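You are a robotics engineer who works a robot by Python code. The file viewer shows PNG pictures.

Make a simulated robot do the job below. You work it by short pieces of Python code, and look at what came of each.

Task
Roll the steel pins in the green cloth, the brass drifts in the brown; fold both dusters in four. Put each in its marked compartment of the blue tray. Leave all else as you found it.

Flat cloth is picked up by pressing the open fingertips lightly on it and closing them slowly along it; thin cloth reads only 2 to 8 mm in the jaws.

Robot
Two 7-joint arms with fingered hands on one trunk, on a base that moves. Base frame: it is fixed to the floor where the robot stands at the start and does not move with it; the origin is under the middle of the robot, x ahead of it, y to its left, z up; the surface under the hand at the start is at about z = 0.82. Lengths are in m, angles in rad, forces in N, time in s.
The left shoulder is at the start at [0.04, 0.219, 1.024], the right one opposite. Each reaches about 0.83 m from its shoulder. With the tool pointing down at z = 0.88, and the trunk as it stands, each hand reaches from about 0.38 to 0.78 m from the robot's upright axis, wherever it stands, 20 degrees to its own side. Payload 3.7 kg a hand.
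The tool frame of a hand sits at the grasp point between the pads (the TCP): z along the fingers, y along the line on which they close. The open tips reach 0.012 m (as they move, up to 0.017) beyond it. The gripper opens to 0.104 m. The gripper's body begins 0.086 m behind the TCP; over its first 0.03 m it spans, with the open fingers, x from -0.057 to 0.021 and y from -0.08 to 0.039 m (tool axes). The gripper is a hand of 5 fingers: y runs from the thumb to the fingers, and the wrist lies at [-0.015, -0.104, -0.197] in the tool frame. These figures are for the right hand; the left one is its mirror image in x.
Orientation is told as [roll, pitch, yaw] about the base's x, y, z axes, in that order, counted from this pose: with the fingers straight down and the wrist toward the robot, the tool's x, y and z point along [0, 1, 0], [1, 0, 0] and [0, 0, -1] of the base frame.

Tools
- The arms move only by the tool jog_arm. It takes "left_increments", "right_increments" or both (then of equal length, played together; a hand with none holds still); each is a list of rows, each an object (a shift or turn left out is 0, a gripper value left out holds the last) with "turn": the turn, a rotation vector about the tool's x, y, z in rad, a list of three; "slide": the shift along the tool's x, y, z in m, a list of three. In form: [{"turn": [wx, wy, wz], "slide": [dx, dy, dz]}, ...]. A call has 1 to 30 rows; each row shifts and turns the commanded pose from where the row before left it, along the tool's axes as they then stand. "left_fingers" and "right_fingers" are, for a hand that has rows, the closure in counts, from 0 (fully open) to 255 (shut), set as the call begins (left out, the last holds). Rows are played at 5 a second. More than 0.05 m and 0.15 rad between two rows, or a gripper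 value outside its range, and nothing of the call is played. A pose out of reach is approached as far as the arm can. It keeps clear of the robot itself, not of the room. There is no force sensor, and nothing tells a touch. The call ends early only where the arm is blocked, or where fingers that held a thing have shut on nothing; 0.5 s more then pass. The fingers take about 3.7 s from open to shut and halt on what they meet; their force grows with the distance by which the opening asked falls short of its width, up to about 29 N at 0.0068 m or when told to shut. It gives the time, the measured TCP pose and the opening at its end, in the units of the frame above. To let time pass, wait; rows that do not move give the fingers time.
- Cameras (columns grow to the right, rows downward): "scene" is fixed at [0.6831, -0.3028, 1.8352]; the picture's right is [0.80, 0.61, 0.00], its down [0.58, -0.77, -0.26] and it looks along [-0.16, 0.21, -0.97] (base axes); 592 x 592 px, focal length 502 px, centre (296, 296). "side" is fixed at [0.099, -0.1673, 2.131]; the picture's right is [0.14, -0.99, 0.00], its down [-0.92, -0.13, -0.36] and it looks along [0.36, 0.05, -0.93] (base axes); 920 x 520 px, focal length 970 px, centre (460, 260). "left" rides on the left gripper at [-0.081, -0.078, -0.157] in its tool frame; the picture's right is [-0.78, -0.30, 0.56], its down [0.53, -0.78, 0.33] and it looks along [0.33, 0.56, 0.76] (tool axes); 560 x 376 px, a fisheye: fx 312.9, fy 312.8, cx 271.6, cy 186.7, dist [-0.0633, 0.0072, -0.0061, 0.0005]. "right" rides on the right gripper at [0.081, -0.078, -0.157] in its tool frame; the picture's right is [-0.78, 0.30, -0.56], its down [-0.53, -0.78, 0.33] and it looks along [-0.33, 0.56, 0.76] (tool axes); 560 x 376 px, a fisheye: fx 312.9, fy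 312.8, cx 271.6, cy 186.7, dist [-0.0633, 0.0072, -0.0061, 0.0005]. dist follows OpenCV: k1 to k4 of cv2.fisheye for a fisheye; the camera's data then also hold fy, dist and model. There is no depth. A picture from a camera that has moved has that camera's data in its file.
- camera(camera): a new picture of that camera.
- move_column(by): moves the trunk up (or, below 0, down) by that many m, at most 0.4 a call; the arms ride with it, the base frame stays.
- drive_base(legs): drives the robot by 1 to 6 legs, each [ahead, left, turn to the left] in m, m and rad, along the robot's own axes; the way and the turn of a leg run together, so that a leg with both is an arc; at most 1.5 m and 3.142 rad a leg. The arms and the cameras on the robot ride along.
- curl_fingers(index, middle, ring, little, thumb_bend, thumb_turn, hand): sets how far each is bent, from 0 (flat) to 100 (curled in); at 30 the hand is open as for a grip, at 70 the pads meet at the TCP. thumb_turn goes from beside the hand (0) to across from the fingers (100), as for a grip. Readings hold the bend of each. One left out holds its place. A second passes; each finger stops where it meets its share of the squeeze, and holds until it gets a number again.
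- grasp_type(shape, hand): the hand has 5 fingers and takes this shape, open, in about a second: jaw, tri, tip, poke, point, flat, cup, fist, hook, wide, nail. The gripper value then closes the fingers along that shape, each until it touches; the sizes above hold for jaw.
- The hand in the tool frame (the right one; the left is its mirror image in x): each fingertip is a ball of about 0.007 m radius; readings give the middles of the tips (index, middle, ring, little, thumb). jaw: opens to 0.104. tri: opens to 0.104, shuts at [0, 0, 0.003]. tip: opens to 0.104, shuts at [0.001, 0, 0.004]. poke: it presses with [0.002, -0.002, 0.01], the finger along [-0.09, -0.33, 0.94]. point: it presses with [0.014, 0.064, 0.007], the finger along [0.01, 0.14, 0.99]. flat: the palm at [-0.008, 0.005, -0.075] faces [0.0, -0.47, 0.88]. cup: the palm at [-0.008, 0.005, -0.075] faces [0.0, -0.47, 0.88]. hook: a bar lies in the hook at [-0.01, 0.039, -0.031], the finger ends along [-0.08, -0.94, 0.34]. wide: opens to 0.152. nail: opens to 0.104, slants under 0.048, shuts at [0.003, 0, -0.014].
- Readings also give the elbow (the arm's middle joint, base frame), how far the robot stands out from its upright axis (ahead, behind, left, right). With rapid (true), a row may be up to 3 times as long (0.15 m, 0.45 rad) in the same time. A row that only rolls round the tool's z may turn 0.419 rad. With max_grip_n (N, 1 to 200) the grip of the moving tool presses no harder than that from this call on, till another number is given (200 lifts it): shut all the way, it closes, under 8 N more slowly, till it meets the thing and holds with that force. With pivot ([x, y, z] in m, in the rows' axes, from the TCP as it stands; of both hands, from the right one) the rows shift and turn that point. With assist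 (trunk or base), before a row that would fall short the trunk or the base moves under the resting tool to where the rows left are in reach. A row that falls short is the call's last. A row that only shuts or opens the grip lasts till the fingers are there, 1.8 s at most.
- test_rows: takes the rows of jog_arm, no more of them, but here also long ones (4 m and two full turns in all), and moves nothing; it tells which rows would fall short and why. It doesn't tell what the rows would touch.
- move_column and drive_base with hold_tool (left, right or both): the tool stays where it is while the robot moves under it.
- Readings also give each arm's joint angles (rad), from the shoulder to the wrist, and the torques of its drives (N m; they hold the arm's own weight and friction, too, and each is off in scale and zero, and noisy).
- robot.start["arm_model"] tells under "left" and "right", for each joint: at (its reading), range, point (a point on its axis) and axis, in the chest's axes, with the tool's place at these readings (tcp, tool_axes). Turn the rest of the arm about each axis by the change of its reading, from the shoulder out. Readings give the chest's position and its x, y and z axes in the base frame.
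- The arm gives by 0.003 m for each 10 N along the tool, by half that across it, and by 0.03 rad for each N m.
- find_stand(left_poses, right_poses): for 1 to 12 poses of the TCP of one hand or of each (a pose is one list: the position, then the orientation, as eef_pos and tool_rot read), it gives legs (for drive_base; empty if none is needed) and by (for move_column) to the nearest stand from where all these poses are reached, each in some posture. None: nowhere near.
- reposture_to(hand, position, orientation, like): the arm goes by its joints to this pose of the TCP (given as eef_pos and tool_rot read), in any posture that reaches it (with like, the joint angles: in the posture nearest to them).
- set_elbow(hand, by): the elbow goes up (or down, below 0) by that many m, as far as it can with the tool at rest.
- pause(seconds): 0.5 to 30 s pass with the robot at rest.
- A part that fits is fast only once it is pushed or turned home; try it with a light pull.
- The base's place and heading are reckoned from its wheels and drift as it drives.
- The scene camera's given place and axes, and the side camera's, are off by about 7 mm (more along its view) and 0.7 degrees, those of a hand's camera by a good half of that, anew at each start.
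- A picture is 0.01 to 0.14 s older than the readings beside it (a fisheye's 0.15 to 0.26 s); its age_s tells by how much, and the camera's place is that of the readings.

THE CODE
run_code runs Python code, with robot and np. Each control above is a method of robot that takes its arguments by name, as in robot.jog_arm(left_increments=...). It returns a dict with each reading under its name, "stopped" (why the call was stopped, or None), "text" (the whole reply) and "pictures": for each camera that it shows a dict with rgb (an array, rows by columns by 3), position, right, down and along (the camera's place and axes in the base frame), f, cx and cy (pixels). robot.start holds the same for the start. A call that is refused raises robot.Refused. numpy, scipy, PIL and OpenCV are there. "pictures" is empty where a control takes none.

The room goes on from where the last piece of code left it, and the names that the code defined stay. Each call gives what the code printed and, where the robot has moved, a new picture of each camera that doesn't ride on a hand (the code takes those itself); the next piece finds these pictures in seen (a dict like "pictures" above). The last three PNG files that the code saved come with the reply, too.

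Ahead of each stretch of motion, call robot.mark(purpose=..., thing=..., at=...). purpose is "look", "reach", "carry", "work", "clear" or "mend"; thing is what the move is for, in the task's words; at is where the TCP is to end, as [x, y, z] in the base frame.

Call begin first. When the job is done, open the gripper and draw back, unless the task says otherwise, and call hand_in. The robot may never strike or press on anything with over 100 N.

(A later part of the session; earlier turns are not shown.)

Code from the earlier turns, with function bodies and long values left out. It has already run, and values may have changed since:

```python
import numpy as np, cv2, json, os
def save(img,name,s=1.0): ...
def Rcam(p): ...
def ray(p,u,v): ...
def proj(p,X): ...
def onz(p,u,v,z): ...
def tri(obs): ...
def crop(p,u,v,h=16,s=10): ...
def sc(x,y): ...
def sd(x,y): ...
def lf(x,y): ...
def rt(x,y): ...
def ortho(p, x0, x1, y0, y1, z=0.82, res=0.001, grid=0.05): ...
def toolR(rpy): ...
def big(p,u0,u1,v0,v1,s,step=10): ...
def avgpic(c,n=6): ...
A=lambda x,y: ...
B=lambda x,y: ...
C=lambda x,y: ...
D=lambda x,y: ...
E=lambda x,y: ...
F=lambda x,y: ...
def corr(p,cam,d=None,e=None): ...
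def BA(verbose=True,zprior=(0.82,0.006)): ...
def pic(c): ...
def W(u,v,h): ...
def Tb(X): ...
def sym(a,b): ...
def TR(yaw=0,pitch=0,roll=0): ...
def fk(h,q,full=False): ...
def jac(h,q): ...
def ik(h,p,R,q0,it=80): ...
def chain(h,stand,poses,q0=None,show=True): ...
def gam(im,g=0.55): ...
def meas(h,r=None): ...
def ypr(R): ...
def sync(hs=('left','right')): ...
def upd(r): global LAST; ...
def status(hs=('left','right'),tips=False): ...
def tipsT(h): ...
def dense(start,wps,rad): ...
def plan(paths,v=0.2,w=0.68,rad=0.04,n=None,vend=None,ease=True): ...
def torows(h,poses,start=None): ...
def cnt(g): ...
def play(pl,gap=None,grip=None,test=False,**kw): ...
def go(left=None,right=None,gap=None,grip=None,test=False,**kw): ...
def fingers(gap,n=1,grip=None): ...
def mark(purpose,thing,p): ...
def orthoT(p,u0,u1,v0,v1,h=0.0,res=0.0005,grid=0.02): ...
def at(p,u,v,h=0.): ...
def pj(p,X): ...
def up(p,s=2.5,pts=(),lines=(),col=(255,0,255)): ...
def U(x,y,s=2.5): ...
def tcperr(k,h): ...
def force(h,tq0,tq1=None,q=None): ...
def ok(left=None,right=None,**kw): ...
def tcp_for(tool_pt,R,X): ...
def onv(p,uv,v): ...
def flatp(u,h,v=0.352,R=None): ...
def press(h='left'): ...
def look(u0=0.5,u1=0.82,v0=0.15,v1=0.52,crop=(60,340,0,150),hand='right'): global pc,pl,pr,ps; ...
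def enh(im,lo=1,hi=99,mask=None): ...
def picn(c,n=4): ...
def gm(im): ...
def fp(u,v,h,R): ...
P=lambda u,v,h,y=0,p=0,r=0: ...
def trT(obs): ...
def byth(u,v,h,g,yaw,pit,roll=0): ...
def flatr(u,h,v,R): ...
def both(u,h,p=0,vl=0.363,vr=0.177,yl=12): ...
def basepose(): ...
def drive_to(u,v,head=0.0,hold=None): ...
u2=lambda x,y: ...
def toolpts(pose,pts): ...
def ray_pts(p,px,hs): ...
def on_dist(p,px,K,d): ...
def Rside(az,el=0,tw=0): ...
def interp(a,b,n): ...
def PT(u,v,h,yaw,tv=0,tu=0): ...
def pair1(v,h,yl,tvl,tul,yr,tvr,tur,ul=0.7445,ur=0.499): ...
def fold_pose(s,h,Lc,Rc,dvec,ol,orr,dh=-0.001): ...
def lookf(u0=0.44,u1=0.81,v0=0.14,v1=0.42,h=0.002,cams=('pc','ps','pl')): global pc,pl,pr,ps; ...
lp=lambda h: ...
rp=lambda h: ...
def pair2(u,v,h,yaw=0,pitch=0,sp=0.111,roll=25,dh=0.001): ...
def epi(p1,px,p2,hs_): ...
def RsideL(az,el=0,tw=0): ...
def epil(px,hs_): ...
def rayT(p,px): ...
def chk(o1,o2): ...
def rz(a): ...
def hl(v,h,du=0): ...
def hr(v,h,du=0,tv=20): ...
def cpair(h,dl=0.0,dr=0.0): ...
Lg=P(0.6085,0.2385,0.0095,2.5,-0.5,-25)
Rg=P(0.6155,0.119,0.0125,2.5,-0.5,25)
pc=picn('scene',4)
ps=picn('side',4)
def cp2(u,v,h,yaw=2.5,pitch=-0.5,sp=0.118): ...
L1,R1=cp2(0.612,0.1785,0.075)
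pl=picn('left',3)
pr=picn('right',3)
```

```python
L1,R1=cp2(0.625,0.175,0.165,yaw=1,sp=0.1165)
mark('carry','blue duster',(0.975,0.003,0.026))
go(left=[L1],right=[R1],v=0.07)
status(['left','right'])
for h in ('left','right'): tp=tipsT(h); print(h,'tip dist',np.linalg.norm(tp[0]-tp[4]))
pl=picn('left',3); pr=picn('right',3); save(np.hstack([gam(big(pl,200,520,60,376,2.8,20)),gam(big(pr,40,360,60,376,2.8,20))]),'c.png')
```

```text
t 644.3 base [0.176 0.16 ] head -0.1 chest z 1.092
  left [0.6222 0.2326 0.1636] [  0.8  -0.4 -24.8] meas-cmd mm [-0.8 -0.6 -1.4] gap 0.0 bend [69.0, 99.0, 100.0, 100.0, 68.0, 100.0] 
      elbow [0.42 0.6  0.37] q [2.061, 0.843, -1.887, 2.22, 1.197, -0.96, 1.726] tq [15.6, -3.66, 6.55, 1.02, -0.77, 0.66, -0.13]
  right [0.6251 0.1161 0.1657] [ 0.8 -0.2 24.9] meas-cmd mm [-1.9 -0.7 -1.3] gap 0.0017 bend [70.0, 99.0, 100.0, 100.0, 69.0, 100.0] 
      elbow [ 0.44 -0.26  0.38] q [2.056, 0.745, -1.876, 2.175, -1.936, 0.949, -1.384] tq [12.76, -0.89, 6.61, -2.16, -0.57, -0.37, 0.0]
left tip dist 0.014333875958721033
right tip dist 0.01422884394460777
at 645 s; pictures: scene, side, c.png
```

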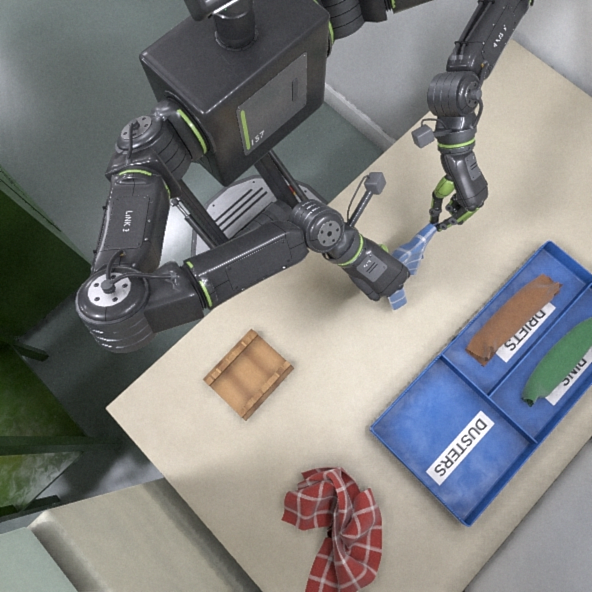

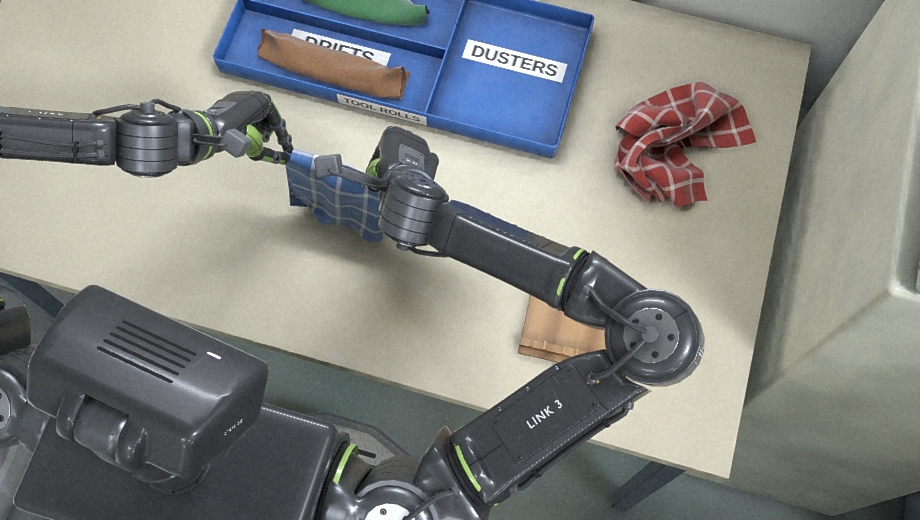

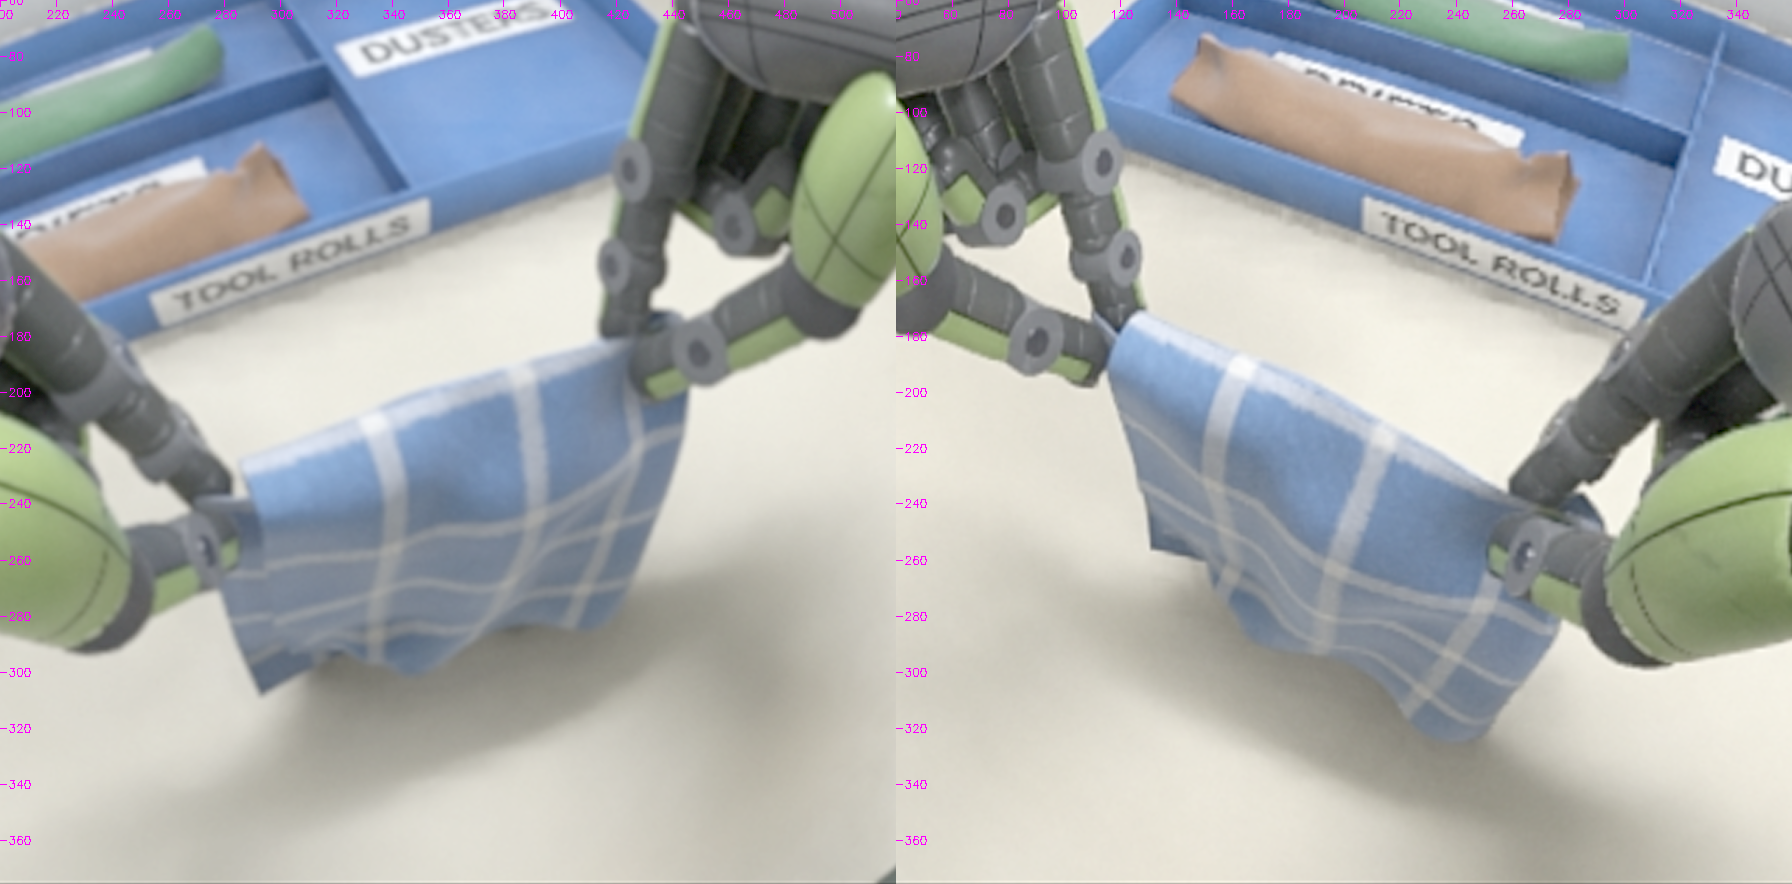

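```python
drive_to(0.268,0.04,0.0)
status(['left','right'])
for h in ('left','right'): tp=tipsT(h); print(h,'tip dist',np.linalg.norm(tp[0]-tp[4]))
wp=[(0.745,0.02,0.165),(0.785,0.008,0.155),(0.85,0.004,0.128),(0.90,0.004,0.094),(0.94,0.004,0.061),(0.975,0.004,0.027)]
PP=[cp2(u,v,h,yaw=0,pitch=-2,sp=0.1165) for u,v,h in wp]
g,t=ok(left=[p[0] for p in PP],right=[p[1] for p in PP],v=0.08); print(g)
b=basepose(); chain('right',(b[0],b[1],1.091,b[2]),[p[1] for p in PP])
pl=picn('left',2); pr=picn('right',2); save(np.hstack([gam(pl['rgb']),gam(pr['rgb'])]),'c.png',1.7)
```

```text
drive None [0.268 0.036 0.201]
t 647.0 base [0.268 0.036] head 0.2 chest z 1.092
  left [0.7159 0.1117 0.1633] [  1.   -0.4 -24.8] meas-cmd mm [0. 0. 0.] gap 0.0 bend [69.0, 99.0, 100.0, 100.0, 68.0, 100.0] 
      elbow [0.51 0.48 0.37] q [2.061, 0.843, -1.887, 2.22, 1.197, -0.962, 1.726] tq [16.41, -2.35, 7.25, 0.77, -0.89, 0.52, -0.04]
  right [ 0.7196 -0.005   0.1661] [ 0.9 -0.1 25. ] meas-cmd mm [0. 0. 0.] gap 0.0017 bend [70.0, 99.0, 100.0, 100.0, 69.0, 100.0] 
      elbow [ 0.53 -0.38  0.38] q [2.058, 0.747, -1.876, 2.175, -1.934, 0.949, -1.386] tq [13.25, -0.63, 6.88, -2.03, -0.71, -0.27, 0.05]
left tip dist 0.01433387595872103
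right tip dist 0.0142288439446077
True
   right [ 0.746 -0.038  0.167] err 0.000 margin 0.41 [ 1.82  0.86 -1.64  2.11 -1.97  1.04 -1.59] elbow [ 0.52 -0.41  0.33]
   right [ 0.786 -0.05   0.157] err 0.000 margin 0.55 [ 1.72  0.84 -1.58  1.96 -1.96  1.01 -1.73] elbow [ 0.53 -0.4   0.31]
   right [ 0.851 -0.054  0.13 ] err 0.000 margin 0.82 [ 1.64  0.74 -1.58  1.69 -1.93  0.91 -1.9 ] elbow [ 0.56 -0.38  0.29]
   right [ 0.901 -0.054  0.096] err 0.000 margin 0.96 [ 1.58  0.63 -1.61  1.45 -1.88  0.8  -2.04] elbow [ 0.58 -0.35  0.27]
   right [ 0.941 -0.054  0.063] err 0.000 margin 0.80 [ 1.52  0.52 -1.62  1.21 -1.79  0.71 -2.21] elbow [ 0.59 -0.32  0.26]
   right [ 0.976 -0.054  0.029] err 0.000 margin 0.57 [ 1.45  0.39 -1.59  0.93 -1.68  0.66 -2.43] elbow [ 0.61 -0.28  0.23]
at 647 s; pictures: scene, side, c.png
```

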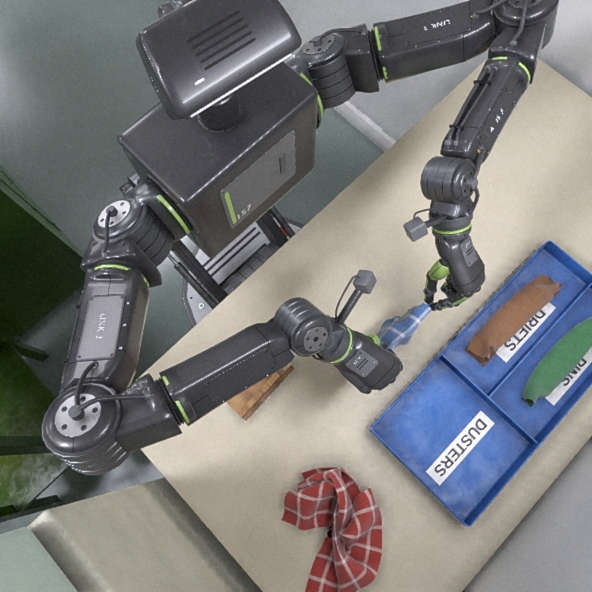

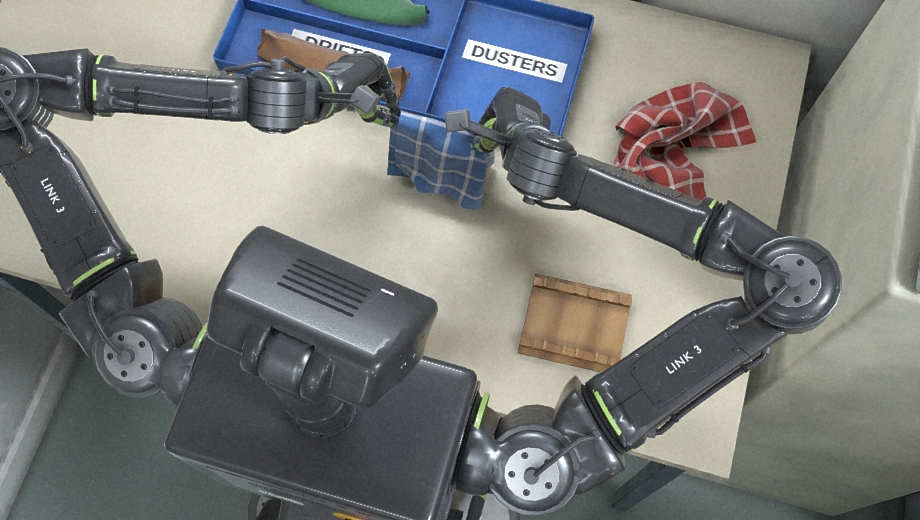

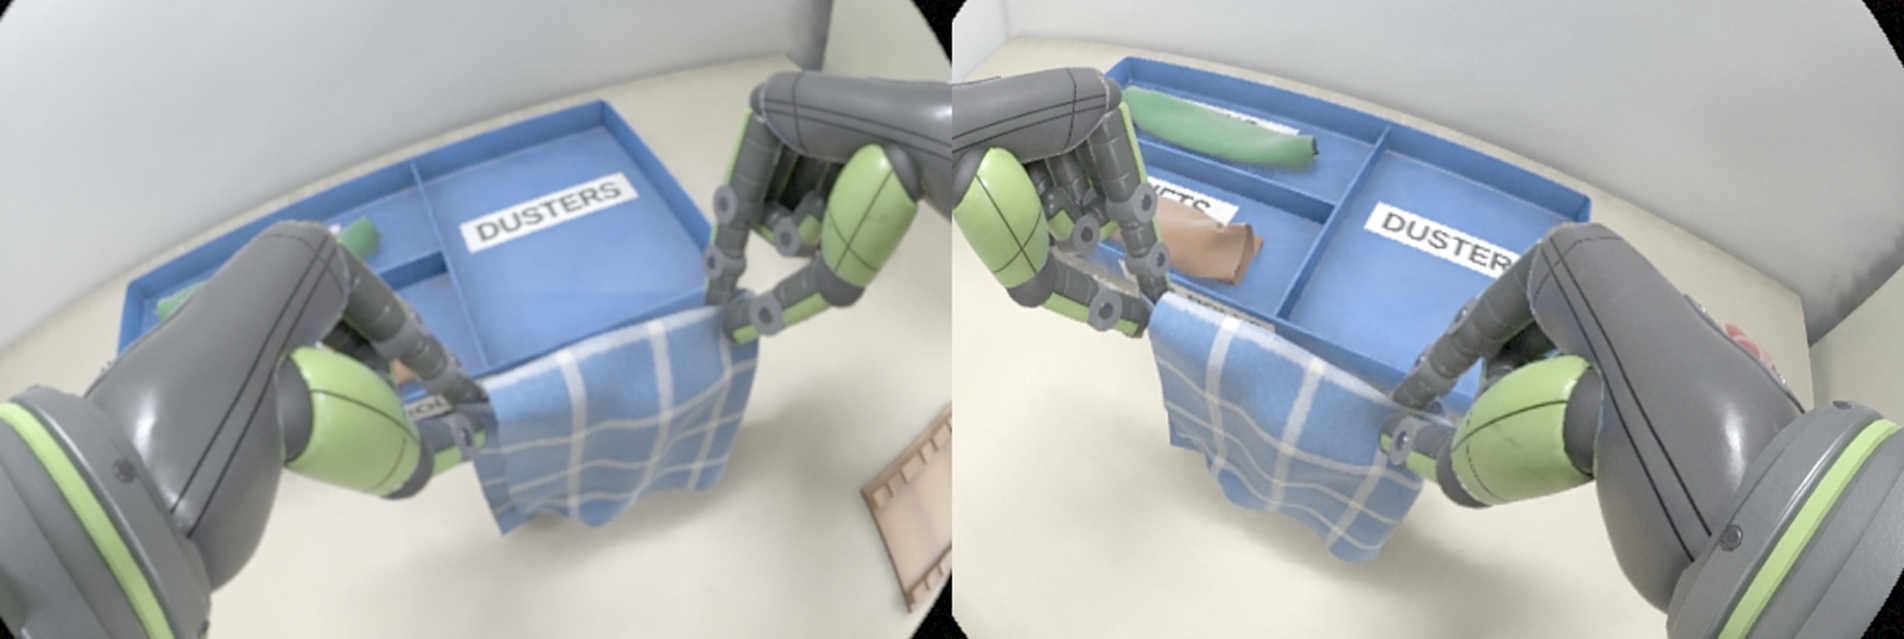

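```python
wp=[(0.755,0.028,0.163),(0.795,0.009,0.153),(0.85,0.004,0.128),(0.90,0.004,0.094),(0.945,0.004,0.061),(0.982,0.004,0.027)]
PP=[cp2(u,v,h,yaw=0,pitch=-2,sp=0.1165) for u,v,h in wp]
go(left=[p[0] for p in PP],right=[p[1] for p in PP],v=0.08)
status(['left','right'])
for h in ('left','right'): tp=tipsT(h); print(h,'tip dist',np.linalg.norm(tp[0]-tp[4]))
pc=picn('scene',3); ps=picn('side',3); pl=picn('left',2); pr=picn('right',2); save(np.hstack([gam(pl['rgb']),gam(pr['rgb'])]),'c.png',1.7)
save(np.hstack([orthoT(p,0.78,1.06,-0.13,0.13,h=0.008,res=0.0004) for p in (pc,ps)]),'a.png')
```

```text
t 652.0 base [0.268 0.036] head 0.2 chest z 1.091
  left [0.9816 0.0624 0.0275] [  0.4  -2.2 -25.2] meas-cmd mm [0.6 0.1 0.5] gap 0.0 bend [70.0, 99.0, 100.0, 100.0, 68.0, 100.0] 
      elbow [0.62 0.31 0.26] q [1.553, 0.227, -1.852, 0.871, 1.559, -0.557, 0.888] tq [27.04, -0.27, 5.6, 1.5, -0.49, 1.29, -0.09]
  right [ 0.983  -0.0543  0.0296] [ 0.1 -2.1 25. ] meas-cmd mm [-0.  -0.   0.6] gap 0.0017 bend [70.0, 99.0, 100.0, 100.0, 69.0, 100.0] 
      elbow [ 0.61 -0.28  0.26] q [1.562, 0.38, -1.847, 0.932, -1.47, 0.548, -2.428] tq [19.29, 0.88, 5.23, -1.14, -0.23, -0.7, 0.0]
left tip dist 0.01433387595872101
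right tip dist 0.01422884394460771
at 652 s; pictures: scene, side, c.png, a.png
```

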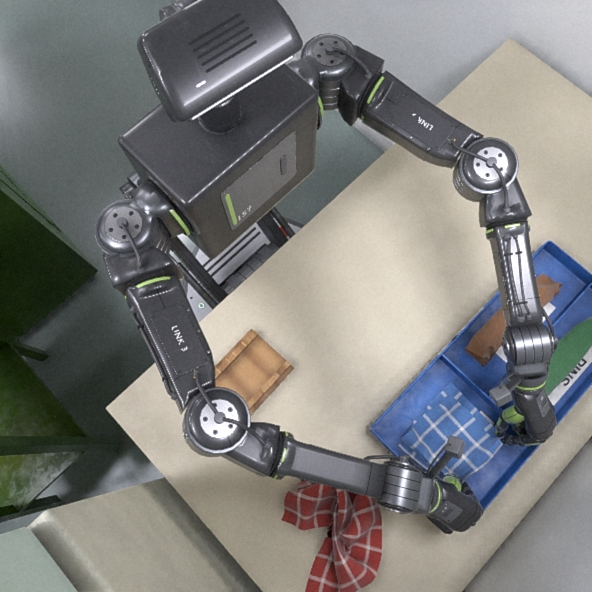

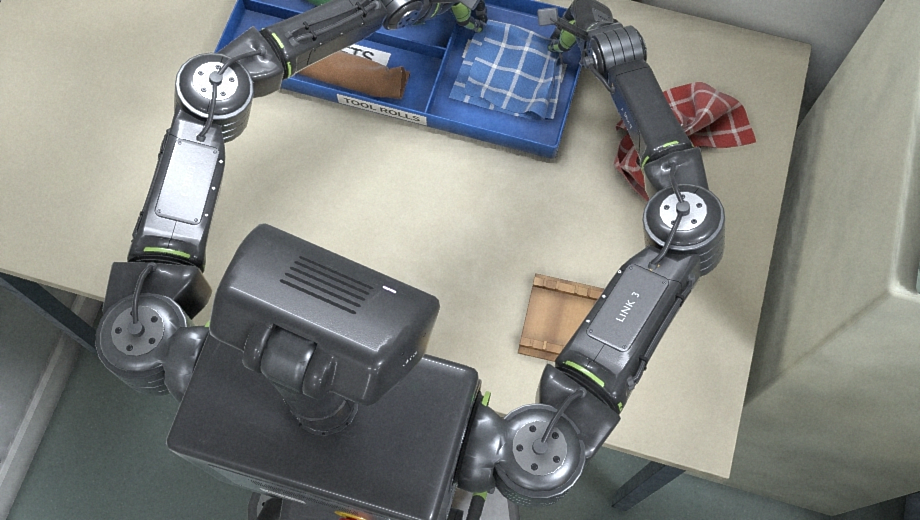

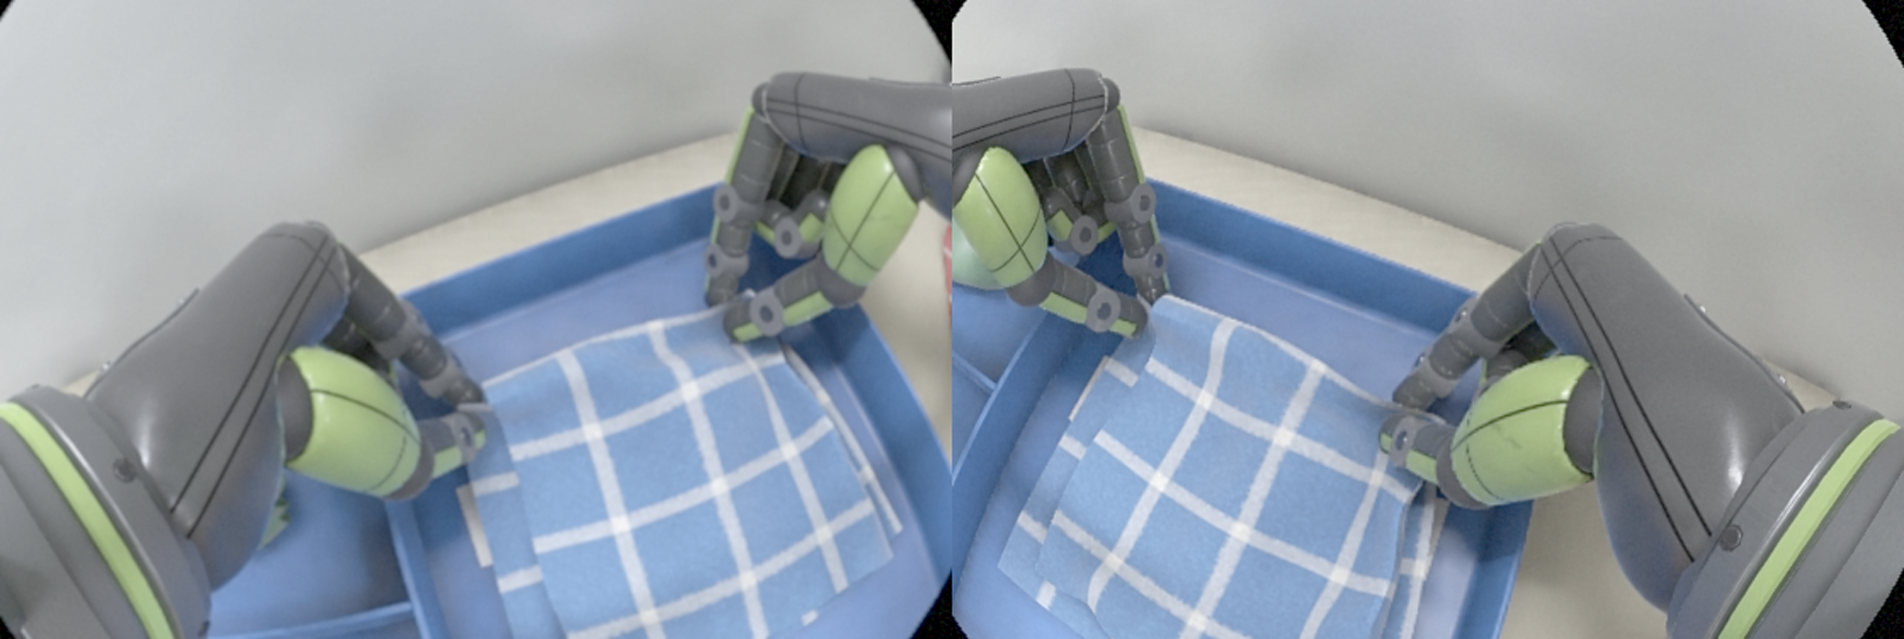

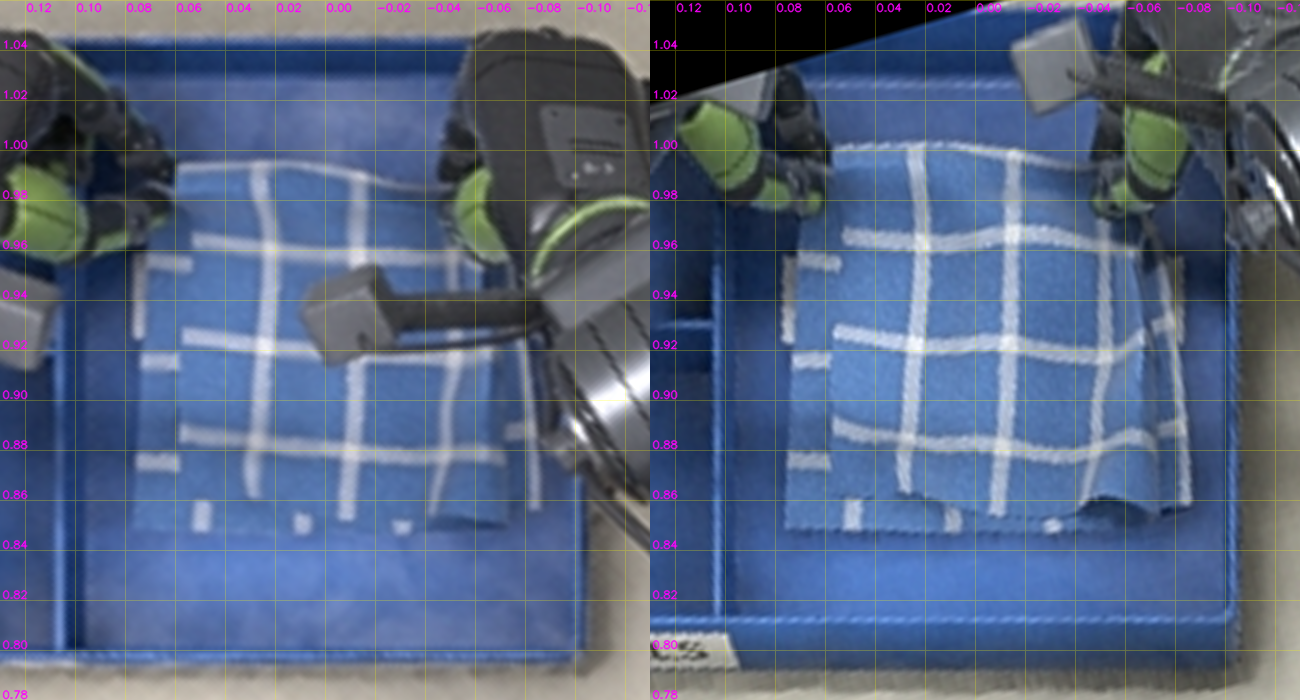

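```python
mark('clear','blue duster',(0.95,0.004,0.12))
La,Ra=cp2(0.986,0.004,0.024,yaw=0,pitch=-2,sp=0.1165)
go(left=[La],right=[Ra],gap={'left':0.022,'right':0.022},n=5)
PP=[cp2(0.99,0.004,0.05,yaw=0,pitch=-2,sp=0.125),cp2(0.965,0.004,0.11,yaw=0,pitch=-4,sp=0.15)]
go(left=[p[0] for p in PP],right=[p[1] for p in PP],v=0.09)
status(['left','right'])
pc=picn('scene',3); ps=picn('side',3); pl=picn('left',2); pr=picn('right',2); save(np.hstack([gam(pl['rgb']),gam(pr['rgb'])]),'c.png',1.7)
save(np.hstack([orthoT(p,0.78,1.06,-0.13,0.13,h=0.008,res=0.0004) for p in (pc,ps)]),'a.png')
save(np.hstack([orthoT(p,0.80,1.04,-0.11,0.11,h=0.008,res=0.0003) for p in (pl,pr)]),'b.png')
```

```text
t 656.5 base [0.268 0.036] head 0.2 chest z 1.091
  left [0.9643 0.0787 0.1109] [  0.1  -4.  -25.1] meas-cmd mm [ 0.3 -0.3  0.9] gap 0.0216 bend [61.0, 93.0, 95.0, 96.0, 61.0, 100.0] 
      elbow [0.61 0.35 0.31] q [1.726, 0.356, -1.854, 1.107, 1.517, -0.641, 1.005] tq [24.48, -0.3, 6.85, 1.55, -0.57, 1.33, -0.14]
  right [ 0.9655 -0.0701  0.1125] [-0.  -3.8 24.9] meas-cmd mm [-0.5  0.9  0.5] gap 0.0245 bend [61.0, 93.0, 95.0, 96.0, 61.0, 100.0] 
      elbow [ 0.6  -0.32  0.31] q [1.731, 0.504, -1.85, 1.143, -1.524, 0.637, -2.307] tq [19.48, -0.59, 6.7, -1.68, -0.19, -0.73, 0.03]
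at 656 s; pictures: scene, side, c.png, a.png, b.png
```

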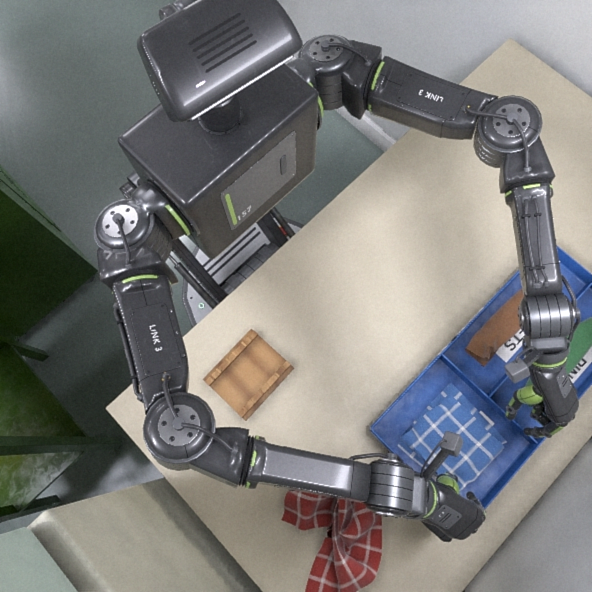

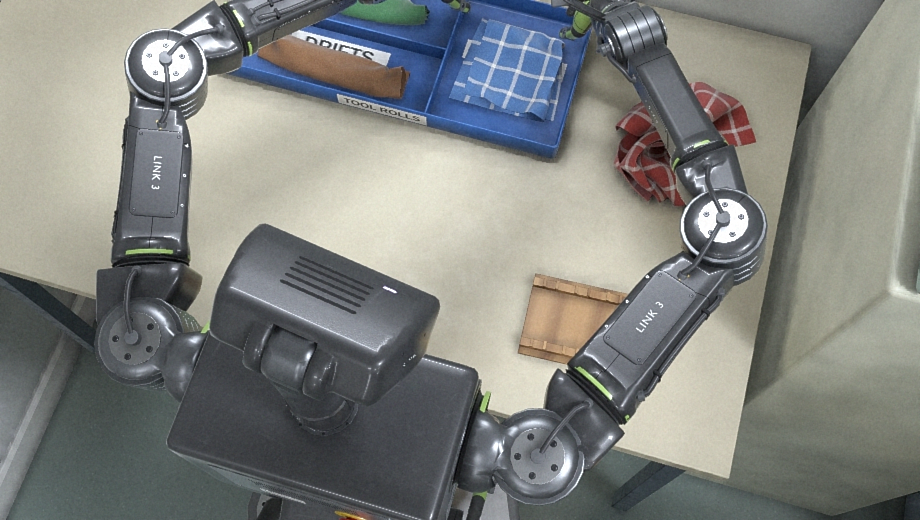

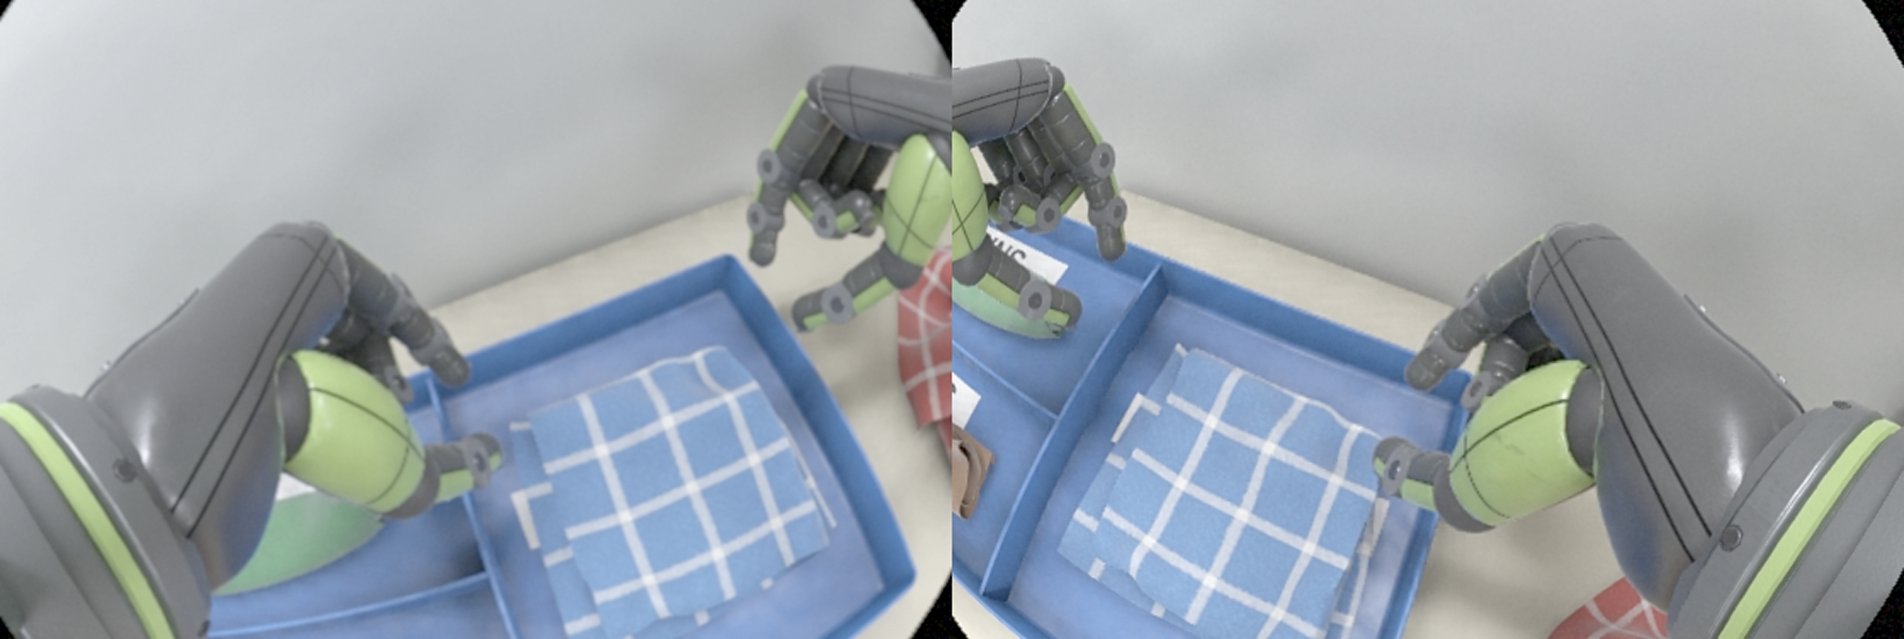

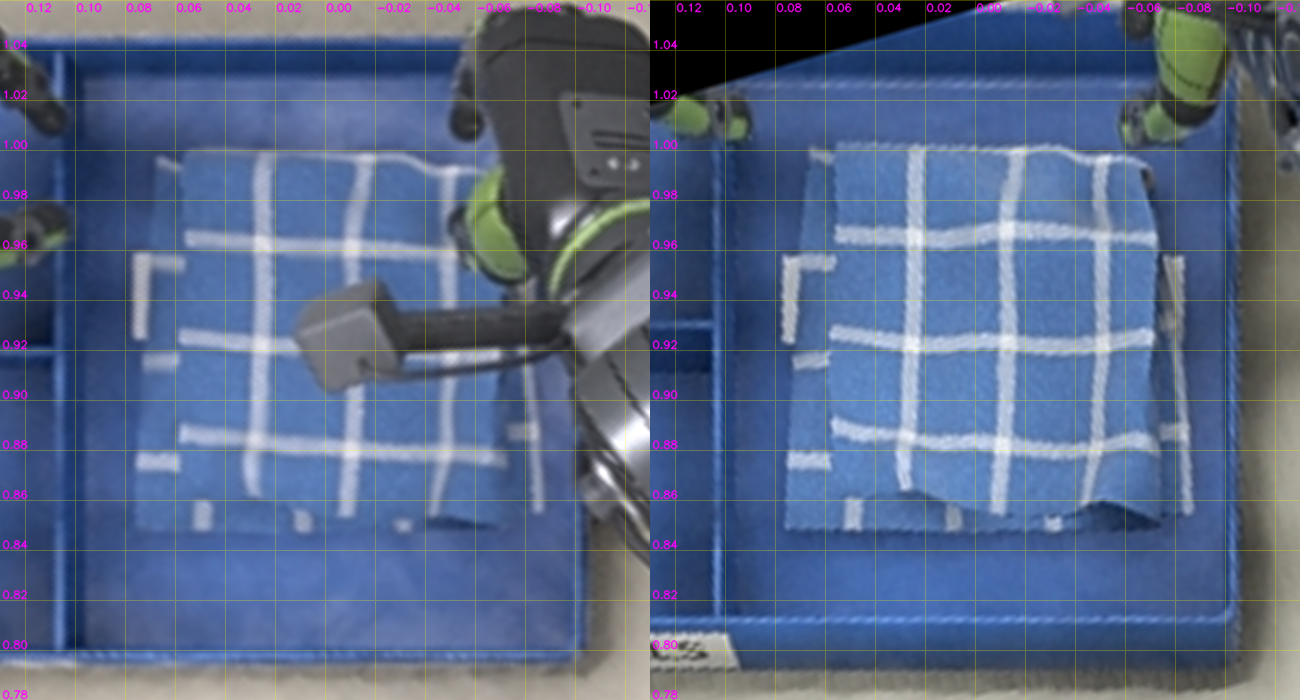

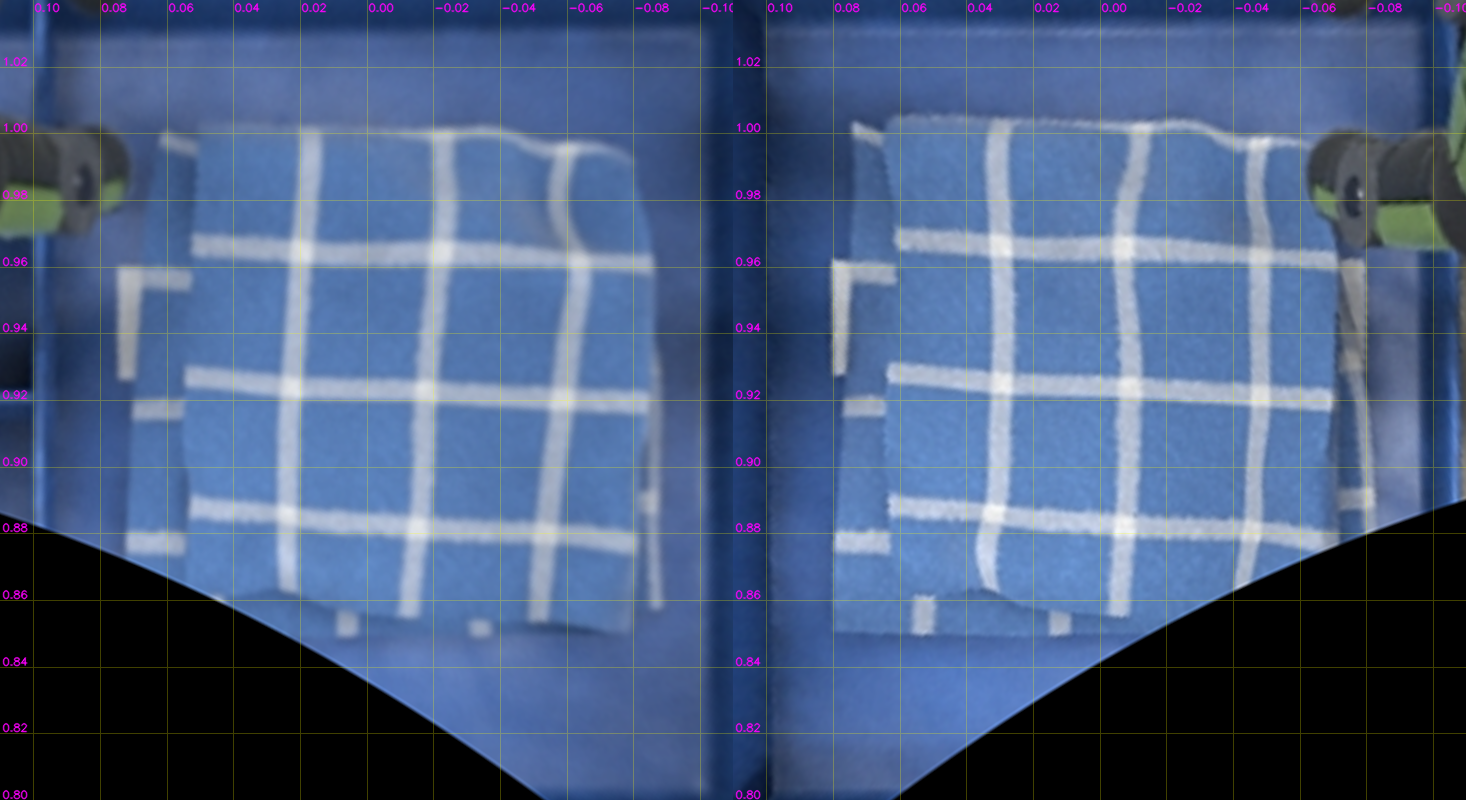

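```python
s0=robot.start['pictures']
print(s0.keys())
try:
    a=orthoT(s0['scene'],0.74,1.02,-0.42,-0.15,h=0.003,res=0.00028); b=orthoT(s0['side'],0.74,1.02,-0.42,-0.15,h=0.003,res=0.00028)
    save(np.hstack([gam(a),gam(b)]),'a.png')
except Exception as e: print(e)
save(np.hstack([gam(orthoT(p,0.74,1.02,-0.42,-0.15,h=0.003,res=0.00028)) for p in (pc,ps)]),'b.png')
print(pc['position'],s0['scene']['position'])
```

```text
dict_keys(['scene', 'right', 'left', 'side'])
[ 0.681  -0.3042  1.8325] [ 0.6831 -0.3028  1.8352]
at 656 s; pictures: a.png, b.png
```

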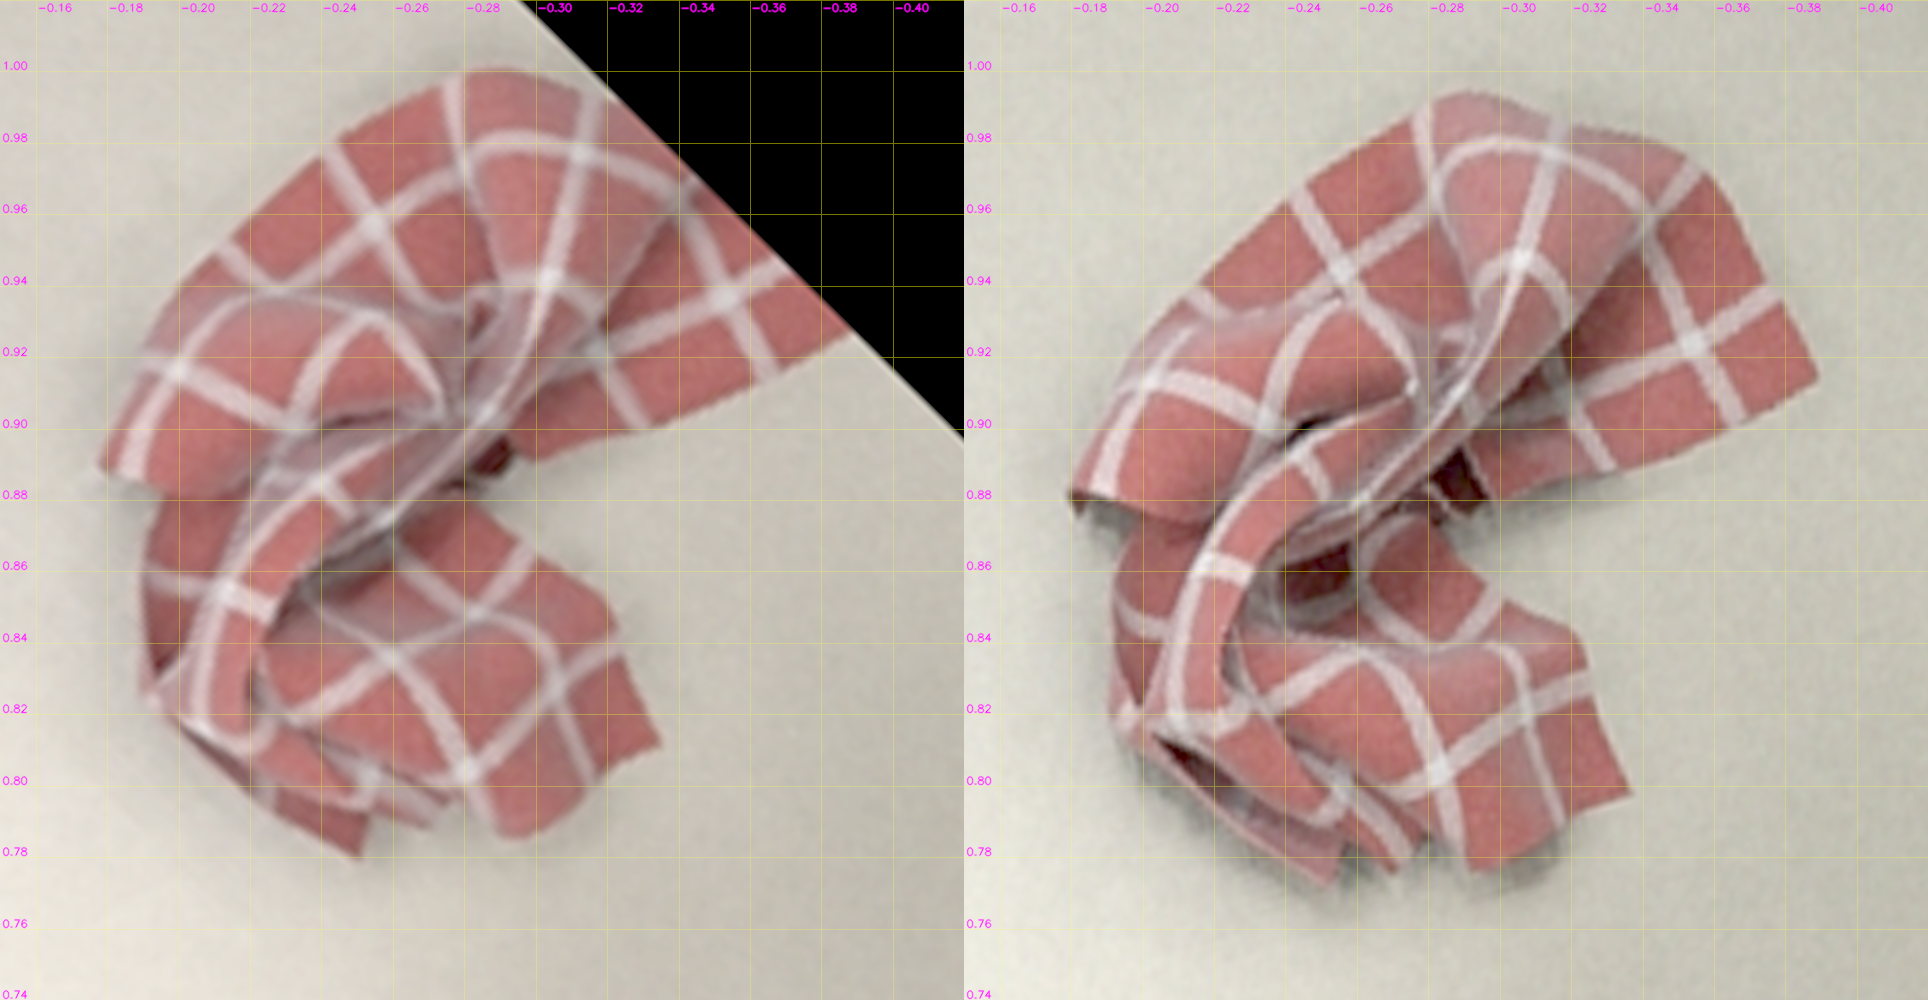

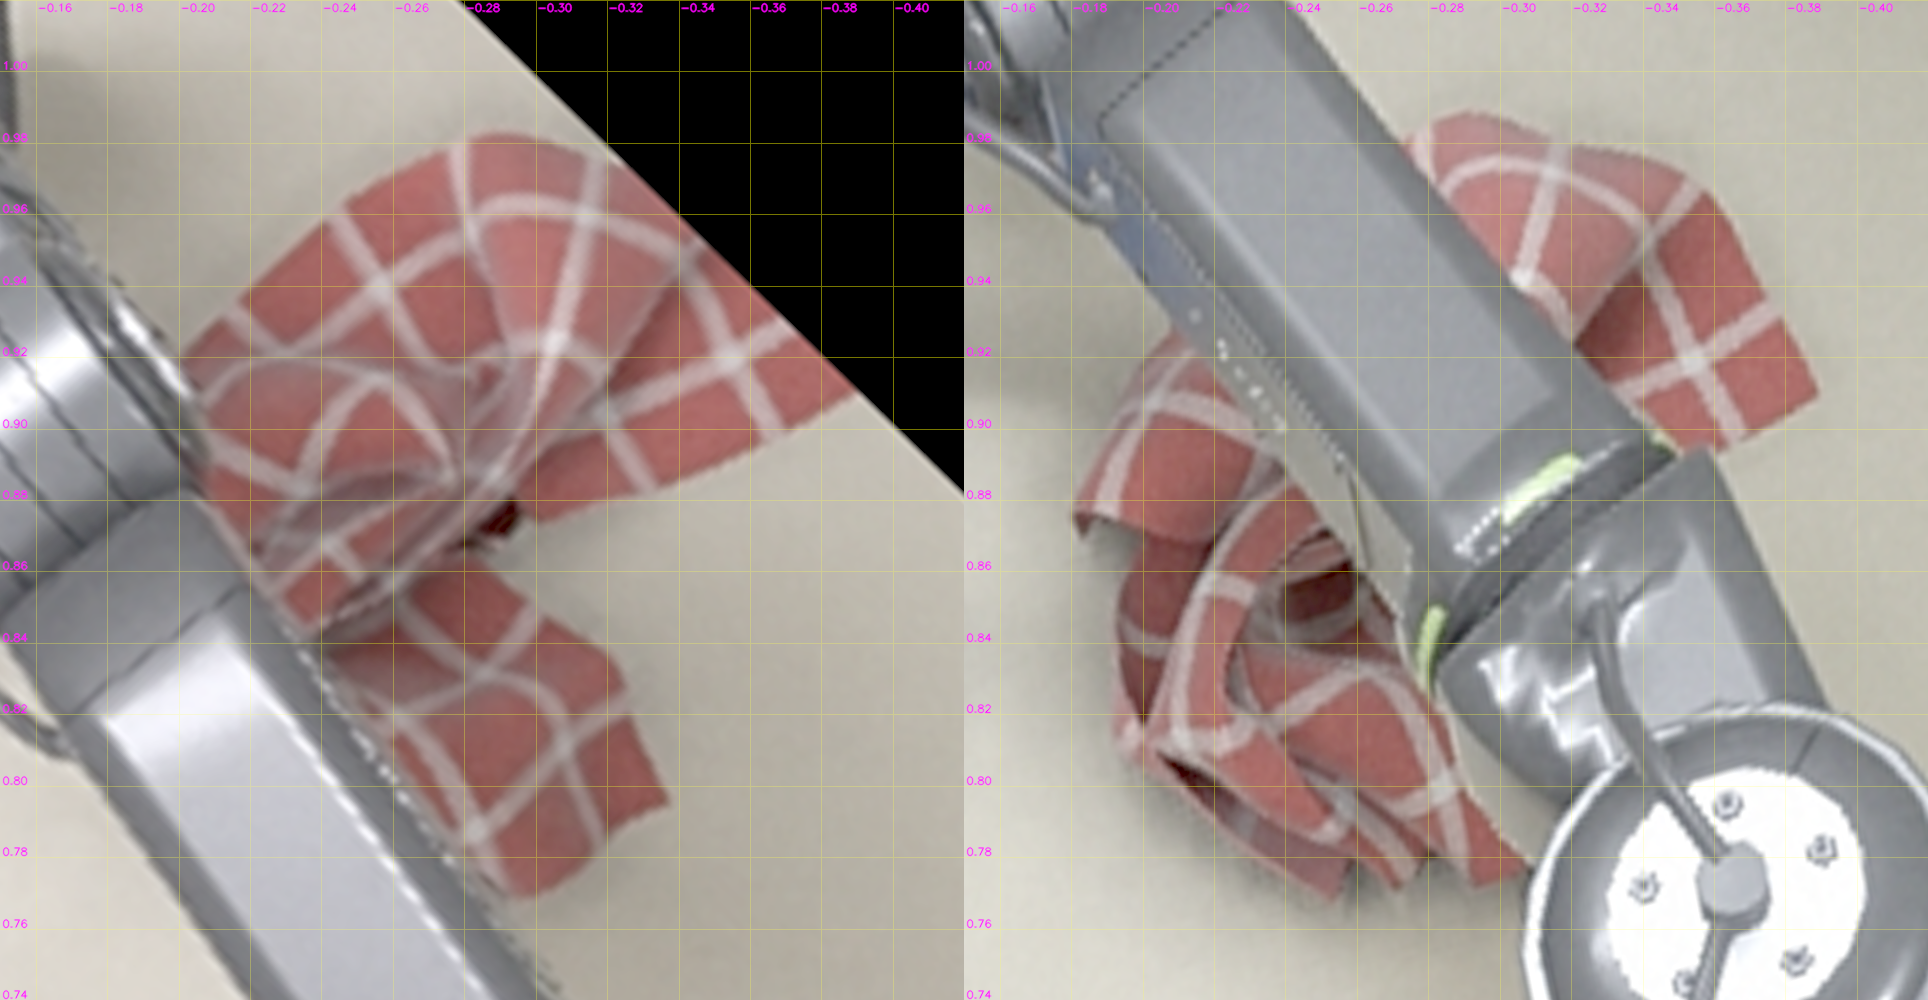

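```python
Ah=P(0.918,-0.361,0.045,-105,-0.5,26); Ag=P(0.918,-0.361,0.012,-105,-0.5,26)
Rm=[P(0.945,-0.17,0.125,-35,-3,25),P(0.925,-0.29,0.10,-75,-1,26)]
print(ok(right=Rm+[Ah,Ag],v=0.12)[0])
b=basepose(); chain('right',(b[0],b[1],1.091,b[2]),Rm+[Ah,Ag])
st=(0.27,-0.03,1.091,-8)
print('stand2')
qL=None
chain('left',st,[P(0.85,0.0,0.12,-40,-3,-5),P(0.80,-0.14,0.12,-85,-1,20),P(0.805,-0.31,0.05,-108,-0.5,28),P(0.805,-0.31,0.01,-108,-0.5,28)])
chain('right',st,Rm+[Ah,P(0.925,-0.36,0.075,-55,-5,18)])
```

```text
True
   right [ 0.945 -0.17   0.125] err 0.000 margin 0.74 [ 1.73  0.68 -1.76  1.42 -2.13  1.02 -1.44] elbow [ 0.56 -0.36  0.31]
   right [ 0.925 -0.29   0.1  ] err 0.000 margin 0.63 [ 1.74  0.71 -1.87  1.39 -2.2   1.37 -0.88] elbow [ 0.56 -0.37  0.31]
   right [ 0.918 -0.361  0.045] err 0.000 margin 0.49 [ 1.64  0.58 -1.94  1.06 -2.12  1.52 -0.59] elbow [ 0.58 -0.34  0.28]
   right [ 0.918 -0.361  0.012] err 0.000 margin 0.53 [ 1.57  0.56 -1.93  1.03 -2.14  1.47 -0.56] elbow [ 0.59 -0.33  0.27]
stand2
   left [0.85 0.   0.12] err 0.000 margin 0.91 [ 1.66  0.71 -1.57  1.6   1.46 -0.94  0.41] elbow [0.62 0.34 0.29]
   left [ 0.8  -0.14  0.12] err 0.000 margin 0.79 [ 1.59  0.39 -1.48  1.59  1.37 -0.96 -0.2 ] elbow [0.65 0.24 0.28]
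   left [ 0.805 -0.31   0.05 ] err 0.000 margin 0.27 [ 1.41 -0.13 -1.43  0.94  1.48 -0.82 -0.91] elbow [0.64 0.08 0.22]
   left [ 0.805 -0.31   0.01 ] err 0.000 margin 0.26 [ 1.32 -0.14 -1.42  0.9   1.44 -0.78 -0.95] elbow [0.63 0.08 0.2 ]
   right [ 0.945 -0.17   0.125] err 0.000 margin 0.70 [ 1.73  0.3  -1.79  1.22 -2.08  1.01 -1.39] elbow [ 0.57 -0.37  0.32]
   right [ 0.925 -0.29   0.1  ] err 0.000 margin 0.64 [ 1.74  0.34 -1.9   1.21 -2.12  1.37 -0.84] elbow [ 0.56 -0.38  0.32]
   right [ 0.918 -0.361  0.045] err 0.000 margin 0.47 [ 1.61  0.2  -1.94  0.83 -2.05  1.53 -0.6 ] elbow [ 0.58 -0.34  0.28]
   right [ 0.925 -0.36   0.075] err 0.000 margin 0.66 [ 1.68  0.54 -1.85  1.24 -2.2   1.14 -1.3 ] elbow [ 0.54 -0.43  0.3 ]
at 656 s; pictures: scene, side
```

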